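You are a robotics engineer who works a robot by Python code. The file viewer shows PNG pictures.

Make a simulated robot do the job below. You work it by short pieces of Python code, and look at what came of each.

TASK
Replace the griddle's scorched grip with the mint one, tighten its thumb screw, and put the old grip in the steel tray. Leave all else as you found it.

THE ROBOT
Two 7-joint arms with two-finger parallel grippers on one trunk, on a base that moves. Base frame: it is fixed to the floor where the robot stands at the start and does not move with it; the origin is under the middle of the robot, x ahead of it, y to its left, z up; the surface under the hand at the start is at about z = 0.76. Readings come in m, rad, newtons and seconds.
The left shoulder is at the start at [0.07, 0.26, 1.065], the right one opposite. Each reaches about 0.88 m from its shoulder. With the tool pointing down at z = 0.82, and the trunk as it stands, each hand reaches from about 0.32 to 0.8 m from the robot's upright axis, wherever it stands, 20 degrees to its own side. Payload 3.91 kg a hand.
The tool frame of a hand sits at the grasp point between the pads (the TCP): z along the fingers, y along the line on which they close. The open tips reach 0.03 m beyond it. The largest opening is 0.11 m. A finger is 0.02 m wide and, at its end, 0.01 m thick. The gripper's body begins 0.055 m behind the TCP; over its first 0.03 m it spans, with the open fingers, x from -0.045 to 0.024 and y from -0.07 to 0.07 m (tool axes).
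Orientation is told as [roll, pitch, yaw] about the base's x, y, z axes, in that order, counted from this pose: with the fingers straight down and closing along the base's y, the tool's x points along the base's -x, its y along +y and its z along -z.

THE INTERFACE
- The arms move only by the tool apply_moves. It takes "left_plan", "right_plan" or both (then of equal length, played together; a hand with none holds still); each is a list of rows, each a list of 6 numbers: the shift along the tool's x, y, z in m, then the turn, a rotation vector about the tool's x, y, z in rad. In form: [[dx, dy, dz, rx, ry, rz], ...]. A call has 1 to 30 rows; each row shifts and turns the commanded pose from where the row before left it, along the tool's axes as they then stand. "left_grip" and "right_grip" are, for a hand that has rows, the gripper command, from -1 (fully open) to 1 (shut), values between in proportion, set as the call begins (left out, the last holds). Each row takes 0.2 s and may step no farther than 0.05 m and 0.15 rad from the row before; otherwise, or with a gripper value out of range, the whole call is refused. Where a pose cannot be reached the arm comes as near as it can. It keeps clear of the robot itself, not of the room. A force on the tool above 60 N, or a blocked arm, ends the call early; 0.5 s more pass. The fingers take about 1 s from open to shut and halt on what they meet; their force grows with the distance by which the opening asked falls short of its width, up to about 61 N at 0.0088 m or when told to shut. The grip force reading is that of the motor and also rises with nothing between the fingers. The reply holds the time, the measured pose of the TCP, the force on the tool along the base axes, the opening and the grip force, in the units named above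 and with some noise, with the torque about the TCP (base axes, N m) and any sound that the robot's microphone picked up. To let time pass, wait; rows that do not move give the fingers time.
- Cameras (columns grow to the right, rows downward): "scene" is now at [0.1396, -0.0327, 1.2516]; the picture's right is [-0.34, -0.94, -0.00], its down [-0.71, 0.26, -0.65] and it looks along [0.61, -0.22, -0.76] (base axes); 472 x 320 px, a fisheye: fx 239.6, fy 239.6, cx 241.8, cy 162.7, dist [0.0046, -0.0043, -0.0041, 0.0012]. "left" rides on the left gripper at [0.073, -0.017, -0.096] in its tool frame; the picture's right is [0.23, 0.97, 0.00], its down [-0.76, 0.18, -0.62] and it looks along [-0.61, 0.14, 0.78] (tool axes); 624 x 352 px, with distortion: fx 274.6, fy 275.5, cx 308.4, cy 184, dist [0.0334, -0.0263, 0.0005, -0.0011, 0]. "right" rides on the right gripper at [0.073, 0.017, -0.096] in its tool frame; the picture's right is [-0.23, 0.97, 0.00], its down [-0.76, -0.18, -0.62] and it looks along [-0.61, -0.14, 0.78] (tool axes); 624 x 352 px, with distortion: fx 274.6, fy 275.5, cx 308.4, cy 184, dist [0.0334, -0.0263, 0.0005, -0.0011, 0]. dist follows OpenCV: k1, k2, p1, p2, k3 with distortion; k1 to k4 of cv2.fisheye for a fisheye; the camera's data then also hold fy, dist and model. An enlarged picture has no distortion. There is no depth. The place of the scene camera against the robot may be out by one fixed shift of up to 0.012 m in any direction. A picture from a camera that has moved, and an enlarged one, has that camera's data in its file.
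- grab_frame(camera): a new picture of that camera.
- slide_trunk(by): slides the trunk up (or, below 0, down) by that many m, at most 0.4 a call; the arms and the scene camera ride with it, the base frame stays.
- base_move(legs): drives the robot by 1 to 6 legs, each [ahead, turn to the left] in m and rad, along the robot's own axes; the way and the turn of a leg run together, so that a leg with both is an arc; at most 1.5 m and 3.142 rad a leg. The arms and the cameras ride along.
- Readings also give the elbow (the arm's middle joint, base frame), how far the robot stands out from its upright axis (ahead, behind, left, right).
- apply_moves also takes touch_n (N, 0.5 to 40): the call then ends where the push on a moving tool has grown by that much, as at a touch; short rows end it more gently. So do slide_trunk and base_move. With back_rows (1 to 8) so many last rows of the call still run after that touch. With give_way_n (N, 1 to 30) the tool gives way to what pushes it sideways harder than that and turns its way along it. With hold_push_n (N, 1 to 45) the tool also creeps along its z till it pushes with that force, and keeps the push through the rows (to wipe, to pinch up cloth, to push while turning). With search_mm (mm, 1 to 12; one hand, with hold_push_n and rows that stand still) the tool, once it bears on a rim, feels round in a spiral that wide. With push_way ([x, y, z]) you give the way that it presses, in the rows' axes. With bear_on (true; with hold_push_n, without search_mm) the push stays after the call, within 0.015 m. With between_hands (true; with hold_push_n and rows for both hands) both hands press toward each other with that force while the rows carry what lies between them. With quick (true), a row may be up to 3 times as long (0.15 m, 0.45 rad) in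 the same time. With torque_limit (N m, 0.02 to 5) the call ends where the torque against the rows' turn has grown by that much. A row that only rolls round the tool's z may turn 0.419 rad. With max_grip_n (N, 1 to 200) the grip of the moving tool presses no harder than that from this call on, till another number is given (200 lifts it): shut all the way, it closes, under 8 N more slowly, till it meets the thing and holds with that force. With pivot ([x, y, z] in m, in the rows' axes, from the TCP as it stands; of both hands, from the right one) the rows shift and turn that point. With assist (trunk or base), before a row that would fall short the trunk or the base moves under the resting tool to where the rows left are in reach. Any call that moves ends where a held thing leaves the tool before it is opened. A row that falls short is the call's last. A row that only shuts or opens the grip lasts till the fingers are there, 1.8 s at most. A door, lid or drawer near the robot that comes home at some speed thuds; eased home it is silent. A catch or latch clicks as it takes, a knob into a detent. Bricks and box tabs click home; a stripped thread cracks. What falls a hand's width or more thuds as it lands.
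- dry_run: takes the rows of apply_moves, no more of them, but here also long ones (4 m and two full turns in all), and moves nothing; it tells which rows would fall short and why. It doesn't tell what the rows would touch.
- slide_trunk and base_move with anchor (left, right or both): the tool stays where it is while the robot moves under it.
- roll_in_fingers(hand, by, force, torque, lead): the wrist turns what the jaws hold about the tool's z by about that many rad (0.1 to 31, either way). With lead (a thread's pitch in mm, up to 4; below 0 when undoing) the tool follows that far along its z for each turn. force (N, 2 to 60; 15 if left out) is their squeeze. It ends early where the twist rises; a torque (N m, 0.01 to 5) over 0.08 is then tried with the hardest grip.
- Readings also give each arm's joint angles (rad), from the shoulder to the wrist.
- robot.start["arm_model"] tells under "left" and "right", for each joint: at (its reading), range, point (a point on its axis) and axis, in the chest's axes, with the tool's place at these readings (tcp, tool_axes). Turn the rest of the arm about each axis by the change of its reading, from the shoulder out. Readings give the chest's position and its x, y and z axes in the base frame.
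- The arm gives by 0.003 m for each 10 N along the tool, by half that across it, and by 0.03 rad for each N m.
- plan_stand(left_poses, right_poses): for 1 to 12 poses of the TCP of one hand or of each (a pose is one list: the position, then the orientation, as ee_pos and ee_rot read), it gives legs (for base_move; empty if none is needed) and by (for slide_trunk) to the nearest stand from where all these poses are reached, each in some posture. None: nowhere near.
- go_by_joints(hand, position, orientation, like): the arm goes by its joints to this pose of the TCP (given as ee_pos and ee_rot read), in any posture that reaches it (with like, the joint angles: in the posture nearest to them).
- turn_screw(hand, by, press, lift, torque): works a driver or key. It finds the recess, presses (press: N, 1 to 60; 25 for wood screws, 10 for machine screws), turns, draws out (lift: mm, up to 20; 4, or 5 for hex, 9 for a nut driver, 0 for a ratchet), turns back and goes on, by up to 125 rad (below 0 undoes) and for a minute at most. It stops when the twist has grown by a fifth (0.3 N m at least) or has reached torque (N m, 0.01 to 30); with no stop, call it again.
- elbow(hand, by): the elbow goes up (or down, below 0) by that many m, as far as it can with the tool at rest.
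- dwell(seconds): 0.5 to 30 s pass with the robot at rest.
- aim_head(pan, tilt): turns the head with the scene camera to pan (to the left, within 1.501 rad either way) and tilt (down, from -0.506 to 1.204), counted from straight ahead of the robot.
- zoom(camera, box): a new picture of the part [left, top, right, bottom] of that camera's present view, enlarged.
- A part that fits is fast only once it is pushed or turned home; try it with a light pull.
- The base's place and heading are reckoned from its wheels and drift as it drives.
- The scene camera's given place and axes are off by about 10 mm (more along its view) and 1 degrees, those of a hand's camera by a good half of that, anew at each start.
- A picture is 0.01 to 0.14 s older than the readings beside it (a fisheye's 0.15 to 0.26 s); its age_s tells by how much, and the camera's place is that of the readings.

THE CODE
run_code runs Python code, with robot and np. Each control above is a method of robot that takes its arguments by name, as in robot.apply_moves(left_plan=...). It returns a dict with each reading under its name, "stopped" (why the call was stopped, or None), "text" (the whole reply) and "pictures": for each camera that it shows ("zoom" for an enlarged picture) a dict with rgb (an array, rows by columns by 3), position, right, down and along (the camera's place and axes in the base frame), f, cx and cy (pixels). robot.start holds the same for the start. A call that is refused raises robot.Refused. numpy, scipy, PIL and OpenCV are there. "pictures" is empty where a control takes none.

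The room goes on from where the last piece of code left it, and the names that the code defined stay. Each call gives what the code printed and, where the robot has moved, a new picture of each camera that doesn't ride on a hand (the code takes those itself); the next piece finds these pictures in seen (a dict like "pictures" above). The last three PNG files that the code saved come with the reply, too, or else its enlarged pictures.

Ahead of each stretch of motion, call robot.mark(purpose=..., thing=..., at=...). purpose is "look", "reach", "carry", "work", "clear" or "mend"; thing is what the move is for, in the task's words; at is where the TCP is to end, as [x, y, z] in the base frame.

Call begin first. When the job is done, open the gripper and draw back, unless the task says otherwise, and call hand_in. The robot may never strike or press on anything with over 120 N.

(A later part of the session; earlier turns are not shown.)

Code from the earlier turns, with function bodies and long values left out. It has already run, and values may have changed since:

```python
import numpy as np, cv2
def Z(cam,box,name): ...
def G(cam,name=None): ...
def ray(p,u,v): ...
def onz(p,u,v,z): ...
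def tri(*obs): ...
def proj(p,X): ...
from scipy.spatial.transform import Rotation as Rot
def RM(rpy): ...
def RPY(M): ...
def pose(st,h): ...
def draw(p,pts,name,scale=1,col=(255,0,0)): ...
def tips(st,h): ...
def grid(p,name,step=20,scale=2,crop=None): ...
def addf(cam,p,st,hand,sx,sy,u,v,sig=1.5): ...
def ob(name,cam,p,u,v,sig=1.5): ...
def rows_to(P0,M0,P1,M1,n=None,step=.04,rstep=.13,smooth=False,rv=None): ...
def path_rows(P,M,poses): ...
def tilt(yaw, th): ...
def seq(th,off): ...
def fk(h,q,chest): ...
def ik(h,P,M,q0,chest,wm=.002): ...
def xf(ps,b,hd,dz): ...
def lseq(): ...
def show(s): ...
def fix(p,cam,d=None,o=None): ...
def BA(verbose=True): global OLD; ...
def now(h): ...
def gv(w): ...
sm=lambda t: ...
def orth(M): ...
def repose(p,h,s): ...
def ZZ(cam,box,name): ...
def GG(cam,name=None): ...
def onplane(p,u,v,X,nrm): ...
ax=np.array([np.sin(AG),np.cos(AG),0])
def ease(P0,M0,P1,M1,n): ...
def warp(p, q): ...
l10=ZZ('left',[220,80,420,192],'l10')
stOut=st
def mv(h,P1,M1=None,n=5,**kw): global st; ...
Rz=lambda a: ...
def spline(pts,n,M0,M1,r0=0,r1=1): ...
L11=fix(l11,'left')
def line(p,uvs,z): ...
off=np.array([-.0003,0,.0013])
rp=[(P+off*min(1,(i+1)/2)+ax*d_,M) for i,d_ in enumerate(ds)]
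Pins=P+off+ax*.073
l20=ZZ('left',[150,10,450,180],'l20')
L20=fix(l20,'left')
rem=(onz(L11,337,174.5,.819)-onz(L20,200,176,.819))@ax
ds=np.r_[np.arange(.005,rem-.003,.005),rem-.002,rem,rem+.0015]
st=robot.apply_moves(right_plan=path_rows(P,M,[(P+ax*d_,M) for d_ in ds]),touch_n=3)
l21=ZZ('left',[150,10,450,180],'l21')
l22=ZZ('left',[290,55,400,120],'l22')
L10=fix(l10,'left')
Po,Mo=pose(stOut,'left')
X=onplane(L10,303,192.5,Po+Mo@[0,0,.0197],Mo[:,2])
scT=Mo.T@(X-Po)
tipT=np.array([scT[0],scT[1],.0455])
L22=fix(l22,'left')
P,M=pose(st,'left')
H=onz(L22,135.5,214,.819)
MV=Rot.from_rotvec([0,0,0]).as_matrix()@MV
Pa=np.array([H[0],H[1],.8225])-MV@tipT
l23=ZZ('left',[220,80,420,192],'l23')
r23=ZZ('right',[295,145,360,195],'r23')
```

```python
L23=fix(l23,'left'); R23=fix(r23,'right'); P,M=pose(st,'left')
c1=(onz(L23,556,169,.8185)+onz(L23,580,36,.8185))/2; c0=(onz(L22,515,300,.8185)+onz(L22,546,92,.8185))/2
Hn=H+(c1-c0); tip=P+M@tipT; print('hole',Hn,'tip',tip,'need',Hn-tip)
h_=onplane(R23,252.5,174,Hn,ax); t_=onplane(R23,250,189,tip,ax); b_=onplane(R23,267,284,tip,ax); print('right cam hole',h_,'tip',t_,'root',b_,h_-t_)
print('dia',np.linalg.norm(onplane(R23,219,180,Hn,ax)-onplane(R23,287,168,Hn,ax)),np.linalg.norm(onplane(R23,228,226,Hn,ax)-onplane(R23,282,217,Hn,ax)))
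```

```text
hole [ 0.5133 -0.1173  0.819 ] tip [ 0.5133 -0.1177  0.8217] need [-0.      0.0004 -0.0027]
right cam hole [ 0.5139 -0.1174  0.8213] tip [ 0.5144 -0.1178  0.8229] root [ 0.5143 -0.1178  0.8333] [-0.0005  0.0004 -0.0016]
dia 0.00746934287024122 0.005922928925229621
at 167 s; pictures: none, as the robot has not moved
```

```python
P,M=pose(st,'left'); off=np.array([-.0004,.0004,0])
lp=[(P+off-[0,0,d_],M) for d_ in(.001,.003,.005,.007,.008,.009,.010,.011)]
robot.mark(purpose='work',thing='thumb screw',at=(P+off-[0,0,.009]).tolist())
st=robot.apply_moves(left_plan=path_rows(P,M,lp),touch_n=3); show(st)
l24=ZZ('left',[220,80,420,192],'l24'); r24=ZZ('right',[295,145,360,195],'r24')
```

```text
stopped stopped in row 8 (left hand): the force on the tool changed by as much as was asked; the commanded pose now lies on the row's line, as far along as the tool got t 169.2
left [0.515, -0.1153, 0.8592] [-0.003, 0.001, -0.328] F [-1.0, 0.9, -2.8] T [0.0, 0.08, 0.03] w 0.0223 57.3 q [1.485, -0.099, -1.899, 1.215, -1.241, 0.03, 2.775]
right [0.5069, -0.208, 0.8335] [-0.005, -0.874, 1.496] F [0.4, 0.3, -1.5] T [-0.09, 0.04, 0.02] w 0.0289 61.0 q [0.949, 0.508, -1.161, 1.283, -1.073, 0.253, 0.452]
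chest [0.0009, 0.0001, 1.2423] [-0.002, 0.002, -0.201]
at 169 s; pictures: scene, l24.png, r24.png
```

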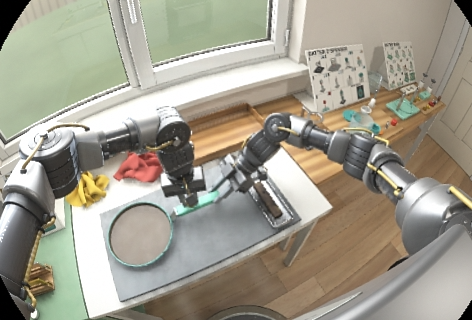

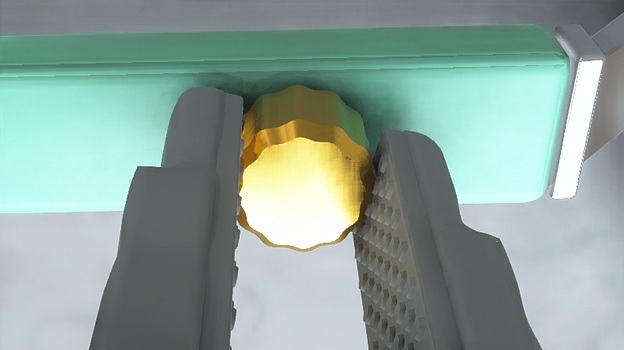

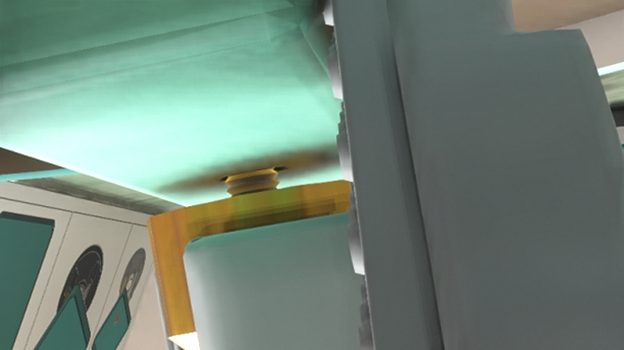

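```python
robot.mark(purpose='work',thing='thumb screw',at=[0.515,-0.1155,0.854])
st=robot.roll_in_fingers(hand='left',by=31,force=20,lead=1.1); print(st['text'])
l25=ZZ('left',[220,80,420,192],'l25'); r25=ZZ('right',[295,145,360,195],'r25')
```

```text
clock: 227.8
left_ee_pos: [0.5147, -0.1167, 0.8539]
left_ee_rot: [0.007, 0.015, 0.539]
left_force: [0.9, -1.0, 0.7]
left_mean force: [-0.49, 0.27, 0.34]
left_ft_torque: [0.02, 0.03, 0.01]
left_width: 0.0358
left_grip_force: 0.1
left_joint angles: [1.614, -0.159, -2.182, 1.278, -0.979, 0.225, -2.487]
left_elbow: [0.468, 0.0868, 1.2402]
right_ee_pos: [0.5068, -0.208, 0.8334]
right_ee_rot: [-0.002, -0.872, 1.495]
right_force: [-0.4, -0.3, -3.0]
right_mean force: [0.17, -0.02, -2.36]
right_ft_torque: [-0.15, 0.01, 0.01]
right_width: 0.0289
right_grip_force: 61.1
right_joint angles: [0.949, 0.506, -1.162, 1.281, -1.073, 0.251, 0.45]
right_elbow: [0.2663, -0.4832, 1.0552]
trunk travel left (down, up): [-0.752, 0.188]
robot x, y, heading: [-0.002, 0.002, -0.201]
stands out: [0.611, 0.284, 0.325, 0.501]
chest position: [0.0009, 0.0001, 1.2428]
chest axes: [[0.9801, -0.1983, -0.0004], [0.1983, 0.9801, 0.0001], [0.0004, -0.0002, 1.0]]
head pan, tilt: [-0.349, 0.864]
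fingers rolled: 21.118
strokes: 7
at 228 s; pictures: scene, l25.png, r25.png
```

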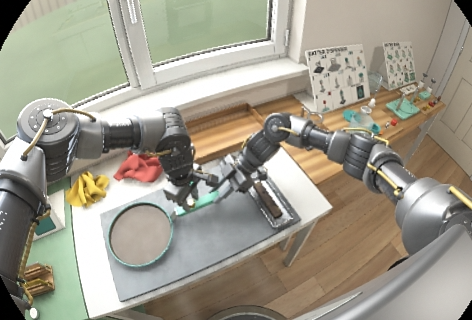

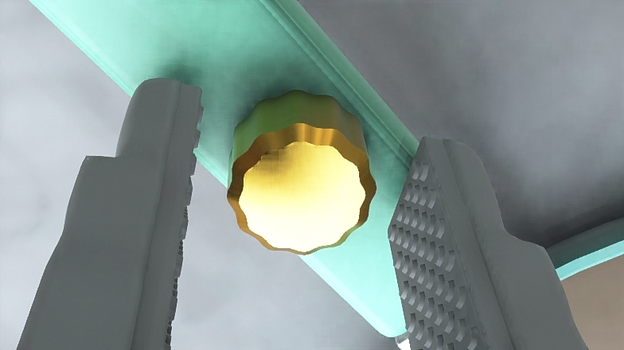

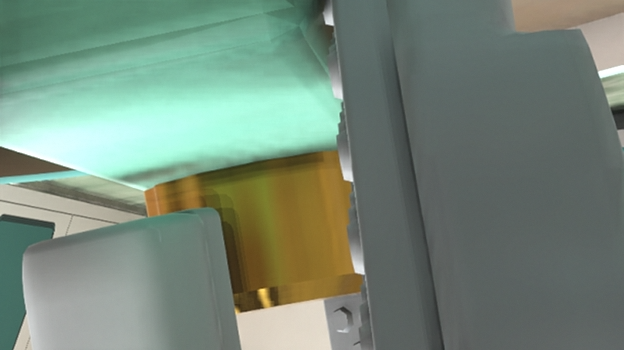

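```python
robot.mark(purpose='work',thing='thumb screw',at=[0.515,-0.116,0.8535])
st=robot.roll_in_fingers(hand='left',by=10,force=20,lead=1.1,torque=0.5); print(st['text'])
l26=ZZ('left',[220,80,420,192],'l26'); r26=ZZ('right',[295,145,360,195],'r26')
```

```text
clock: 273.4
left_ee_pos: [0.5135, -0.1164, 0.8554]
left_ee_rot: [0.007, 0.007, 1.266]
left_force: [-0.3, -0.2, -0.1]
left_mean force: [0.15, 0.01, -0.18]
left_ft_torque: [-0.01, 0.0, 0.02]
left_width: 0.0363
left_grip_force: 0.0
left_joint angles: [1.492, -0.103, -1.941, 1.218, -1.199, 0.058, -1.904]
left_elbow: [0.4708, 0.1007, 1.2061]
right_ee_pos: [0.5068, -0.2082, 0.833]
right_ee_rot: [-0.001, -0.874, 1.494]
right_force: [0.1, 0.1, -2.5]
right_mean force: [-0.05, -0.46, -3.15]
right_ft_torque: [-0.07, 0.01, -0.04]
right_width: 0.0289
right_grip_force: 60.4
right_joint angles: [0.946, 0.504, -1.164, 1.274, -1.07, 0.255, 0.445]
right_elbow: [0.2654, -0.4781, 1.0566]
trunk travel left (down, up): [-0.753, 0.187]
robot x, y, heading: [-0.002, 0.002, -0.201]
stands out: [0.611, 0.284, 0.323, 0.5]
chest position: [-0.0009, -0.0002, 1.2453]
chest axes: [[0.9801, -0.1983, -0.0006], [0.1983, 0.9801, 0.0003], [0.0005, -0.0004, 1.0]]
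head pan, tilt: [-0.349, 0.864]
fingers rolled: 4.852
strokes: 5
stopped: it turns too hard, or the strokes slip, at about 0.47 N m
at 273 s; pictures: scene, l26.png, r26.png
```

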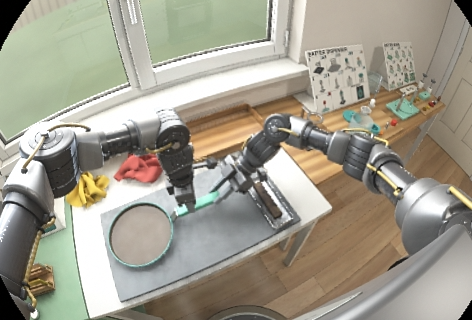

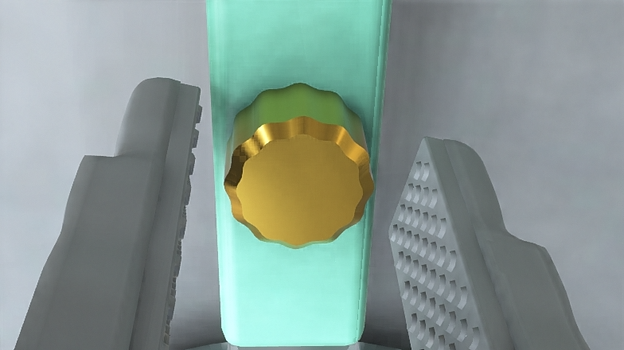

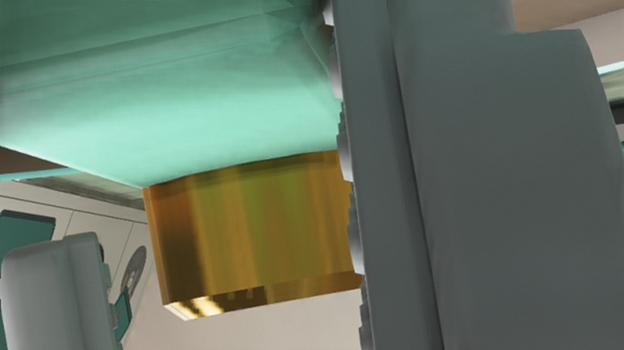

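```python
P,M=pose(st,'left'); Pe=np.array([.50,-.03,1.02])
lp=spline([P,P+[0,.002,.05],Pe],10,M,M); LP=path_rows(P,M,lp)
d=robot.dry_run(left_plan=LP); print(d['text'])
if 'every row' in d['text']:
    robot.mark(purpose='clear',thing='thumb screw',at=Pe.tolist())
    st=robot.apply_moves(left_plan=LP,left_grip=-1); show(st)
    sa=ZZ('scene',[165,185,235,235],'sa')
    P,M=pose(st,'right'); Pp=P-ax*.004-[0,0,.001]
    robot.mark(purpose='work',thing='mint grip (light pull to check it)',at=Pp.tolist())
    mv('right',Pp,n=4,touch_n=8)
    sb=ZZ('scene',[165,185,235,235],'sb'); r27=ZZ('right',[295,145,360,195],'r27')
```

```text
every row is in reach
stopped None t 275.8
left [0.4995, -0.0295, 1.0199] [0.007, 0.009, 1.267] F [-0.1, 0.4, -0.3] T [0.02, 0.01, -0.01] w 0.1102 0.0 q [1.913, 0.161, -1.918, 1.766, -1.213, 0.283, -1.649]
right [0.5068, -0.2081, 0.8331] [-0.001, -0.874, 1.494] F [-0.1, -0.6, -3.1] T [-0.05, 0.03, -0.03] w 0.0289 60.8 q [0.955, 0.515, -1.157, 1.302, -1.079, 0.251, 0.468]
chest [0.0015, -0.0002, 1.2359] [-0.002, 0.002, -0.201]
stopped None t 276.8
left [0.4996, -0.0293, 1.02] [0.009, 0.009, 1.267] F [-0.8, -0.1, 0.0] T [-0.01, -0.03, 0.03] w 0.1102 0.0 q [1.913, 0.161, -1.918, 1.765, -1.215, 0.284, -1.649]
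right [0.5072, -0.2098, 0.8316] [-0.002, -0.875, 1.495] F [0.2, 2.0, -3.5] T [0.0, 0.07, -0.03] w 0.0289 60.7 q [0.956, 0.515, -1.159, 1.293, -1.079, 0.258, 0.461]
chest [0.0016, -0.0, 1.2359] [-0.002, 0.002, -0.201]
["right joints allow a turn about the tool's z of: [2.618, -4.189]"]
at 277 s; pictures: scene, sa.png, sb.png, r27.png
```

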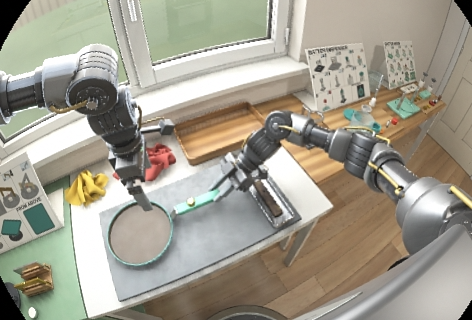

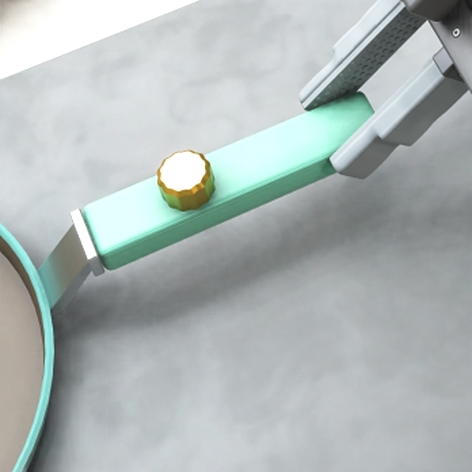

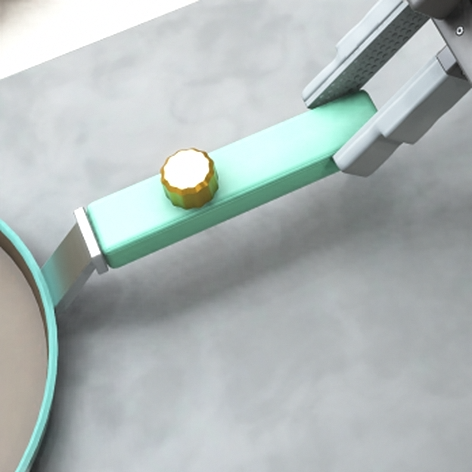

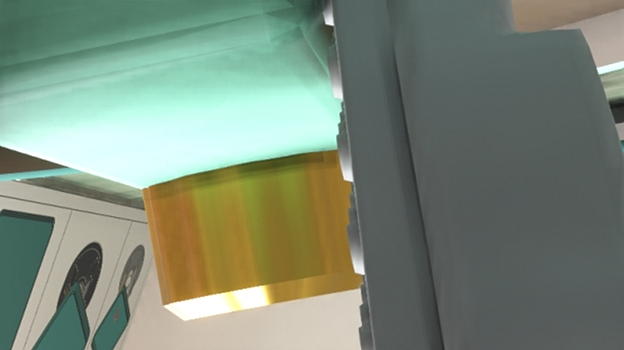

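```python
P,M=pose(st,'right'); Pe=P-.07*M[:,2]+[-.01,-.01,.10]
rp=spline([P,P-.04*M[:,2]+[0,0,.008],Pe],10,M,M); RP=path_rows(P,M,rp)
d=robot.dry_run(right_plan=RP); print(d['text'])
if 'every row' in d['text']:
    robot.mark(purpose='clear',thing='mint grip',at=Pe.tolist())
    st=robot.apply_moves(right_plan=[[0]*6],right_grip=gv(.05)); print(st['text'])
    st=robot.apply_moves(right_plan=RP,right_grip=-1); show(st)
    sc=ZZ('scene',[165,185,235,235],'sc'); sd=ZZ('scene',[60,125,330,300],'sd')
    print('screw',onz(fix(sc,'scene'),189,164,.8335))
```

```text
every row is in reach
clock: 277.6
left_ee_pos: [0.4994, -0.0295, 1.02]
left_ee_rot: [0.007, 0.009, 1.266]
left_force: [0.0, -0.1, -0.7]
left_mean force: [0.06, -0.15, 0.32]
left_ft_torque: [-0.01, 0.01, 0.01]
left_width: 0.1102
left_grip_force: 0.1
left_joint angles: [1.913, 0.161, -1.918, 1.765, -1.215, 0.284, -1.649]
left_elbow: [0.4761, 0.2008, 1.3491]
right_ee_pos: [0.507, -0.2113, 0.8324]
right_ee_rot: [-0.002, -0.875, 1.495]
right_force: [0.6, 1.2, -0.1]
right_mean force: [0.06, 0.45, -1.28]
right_ft_torque: [0.01, 0.0, 0.01]
right_width: 0.05
right_grip_force: 0.0
right_joint angles: [0.958, 0.518, -1.157, 1.293, -1.082, 0.262, 0.459]
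right_elbow: [0.269, -0.4833, 1.0486]
right joints allow a turn about the tool's z of: [2.618, -4.189]
trunk travel left (down, up): [-0.747, 0.193]
robot x, y, heading: [-0.002, 0.002, -0.201]
stands out: [0.613, 0.284, 0.355, 0.505]
chest position: [0.0013, -0.0, 1.2359]
chest axes: [[0.9801, -0.1985, -0.0003], [0.1985, 0.9801, 0.0], [0.0003, -0.0001, 1.0]]
head pan, tilt: [-0.349, 0.864]
stopped None t 279.9
left [0.4993, -0.0296, 1.0202] [0.007, 0.007, 1.266] F [-1.2, 1.1, 0.2] T [0.03, -0.02, -0.02] w 0.1102 0.0 q [1.911, 0.159, -1.918, 1.765, -1.213, 0.283, -1.649]
right [0.4931, -0.2746, 0.979] [-0.002, -0.877, 1.494] F [0.0, 0.8, 0.3] T [0.01, -0.02, 0.01] w 0.1096 0.1 q [1.159, 0.73, -1.093, 1.571, -1.22, 0.391, 0.7]
chest [0.0004, 0.0006, 1.2369] [-0.002, 0.002, -0.201]
screw [ 0.5172 -0.1205  0.8335]
at 280 s; pictures: scene, sc.png, sd.png
```

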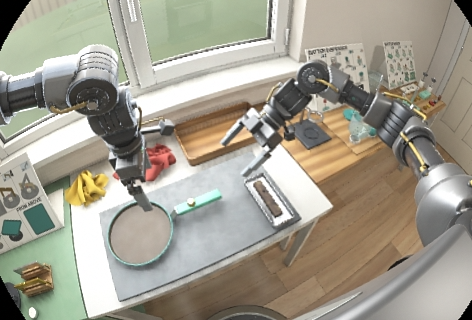

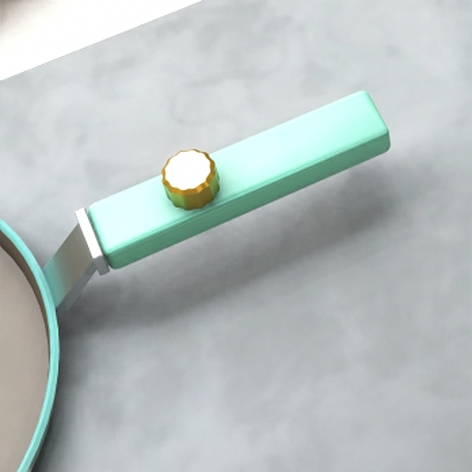

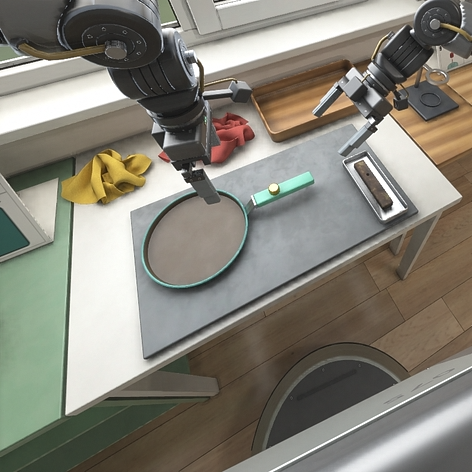

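Request:
hand_in()

```text
Handed in.
```

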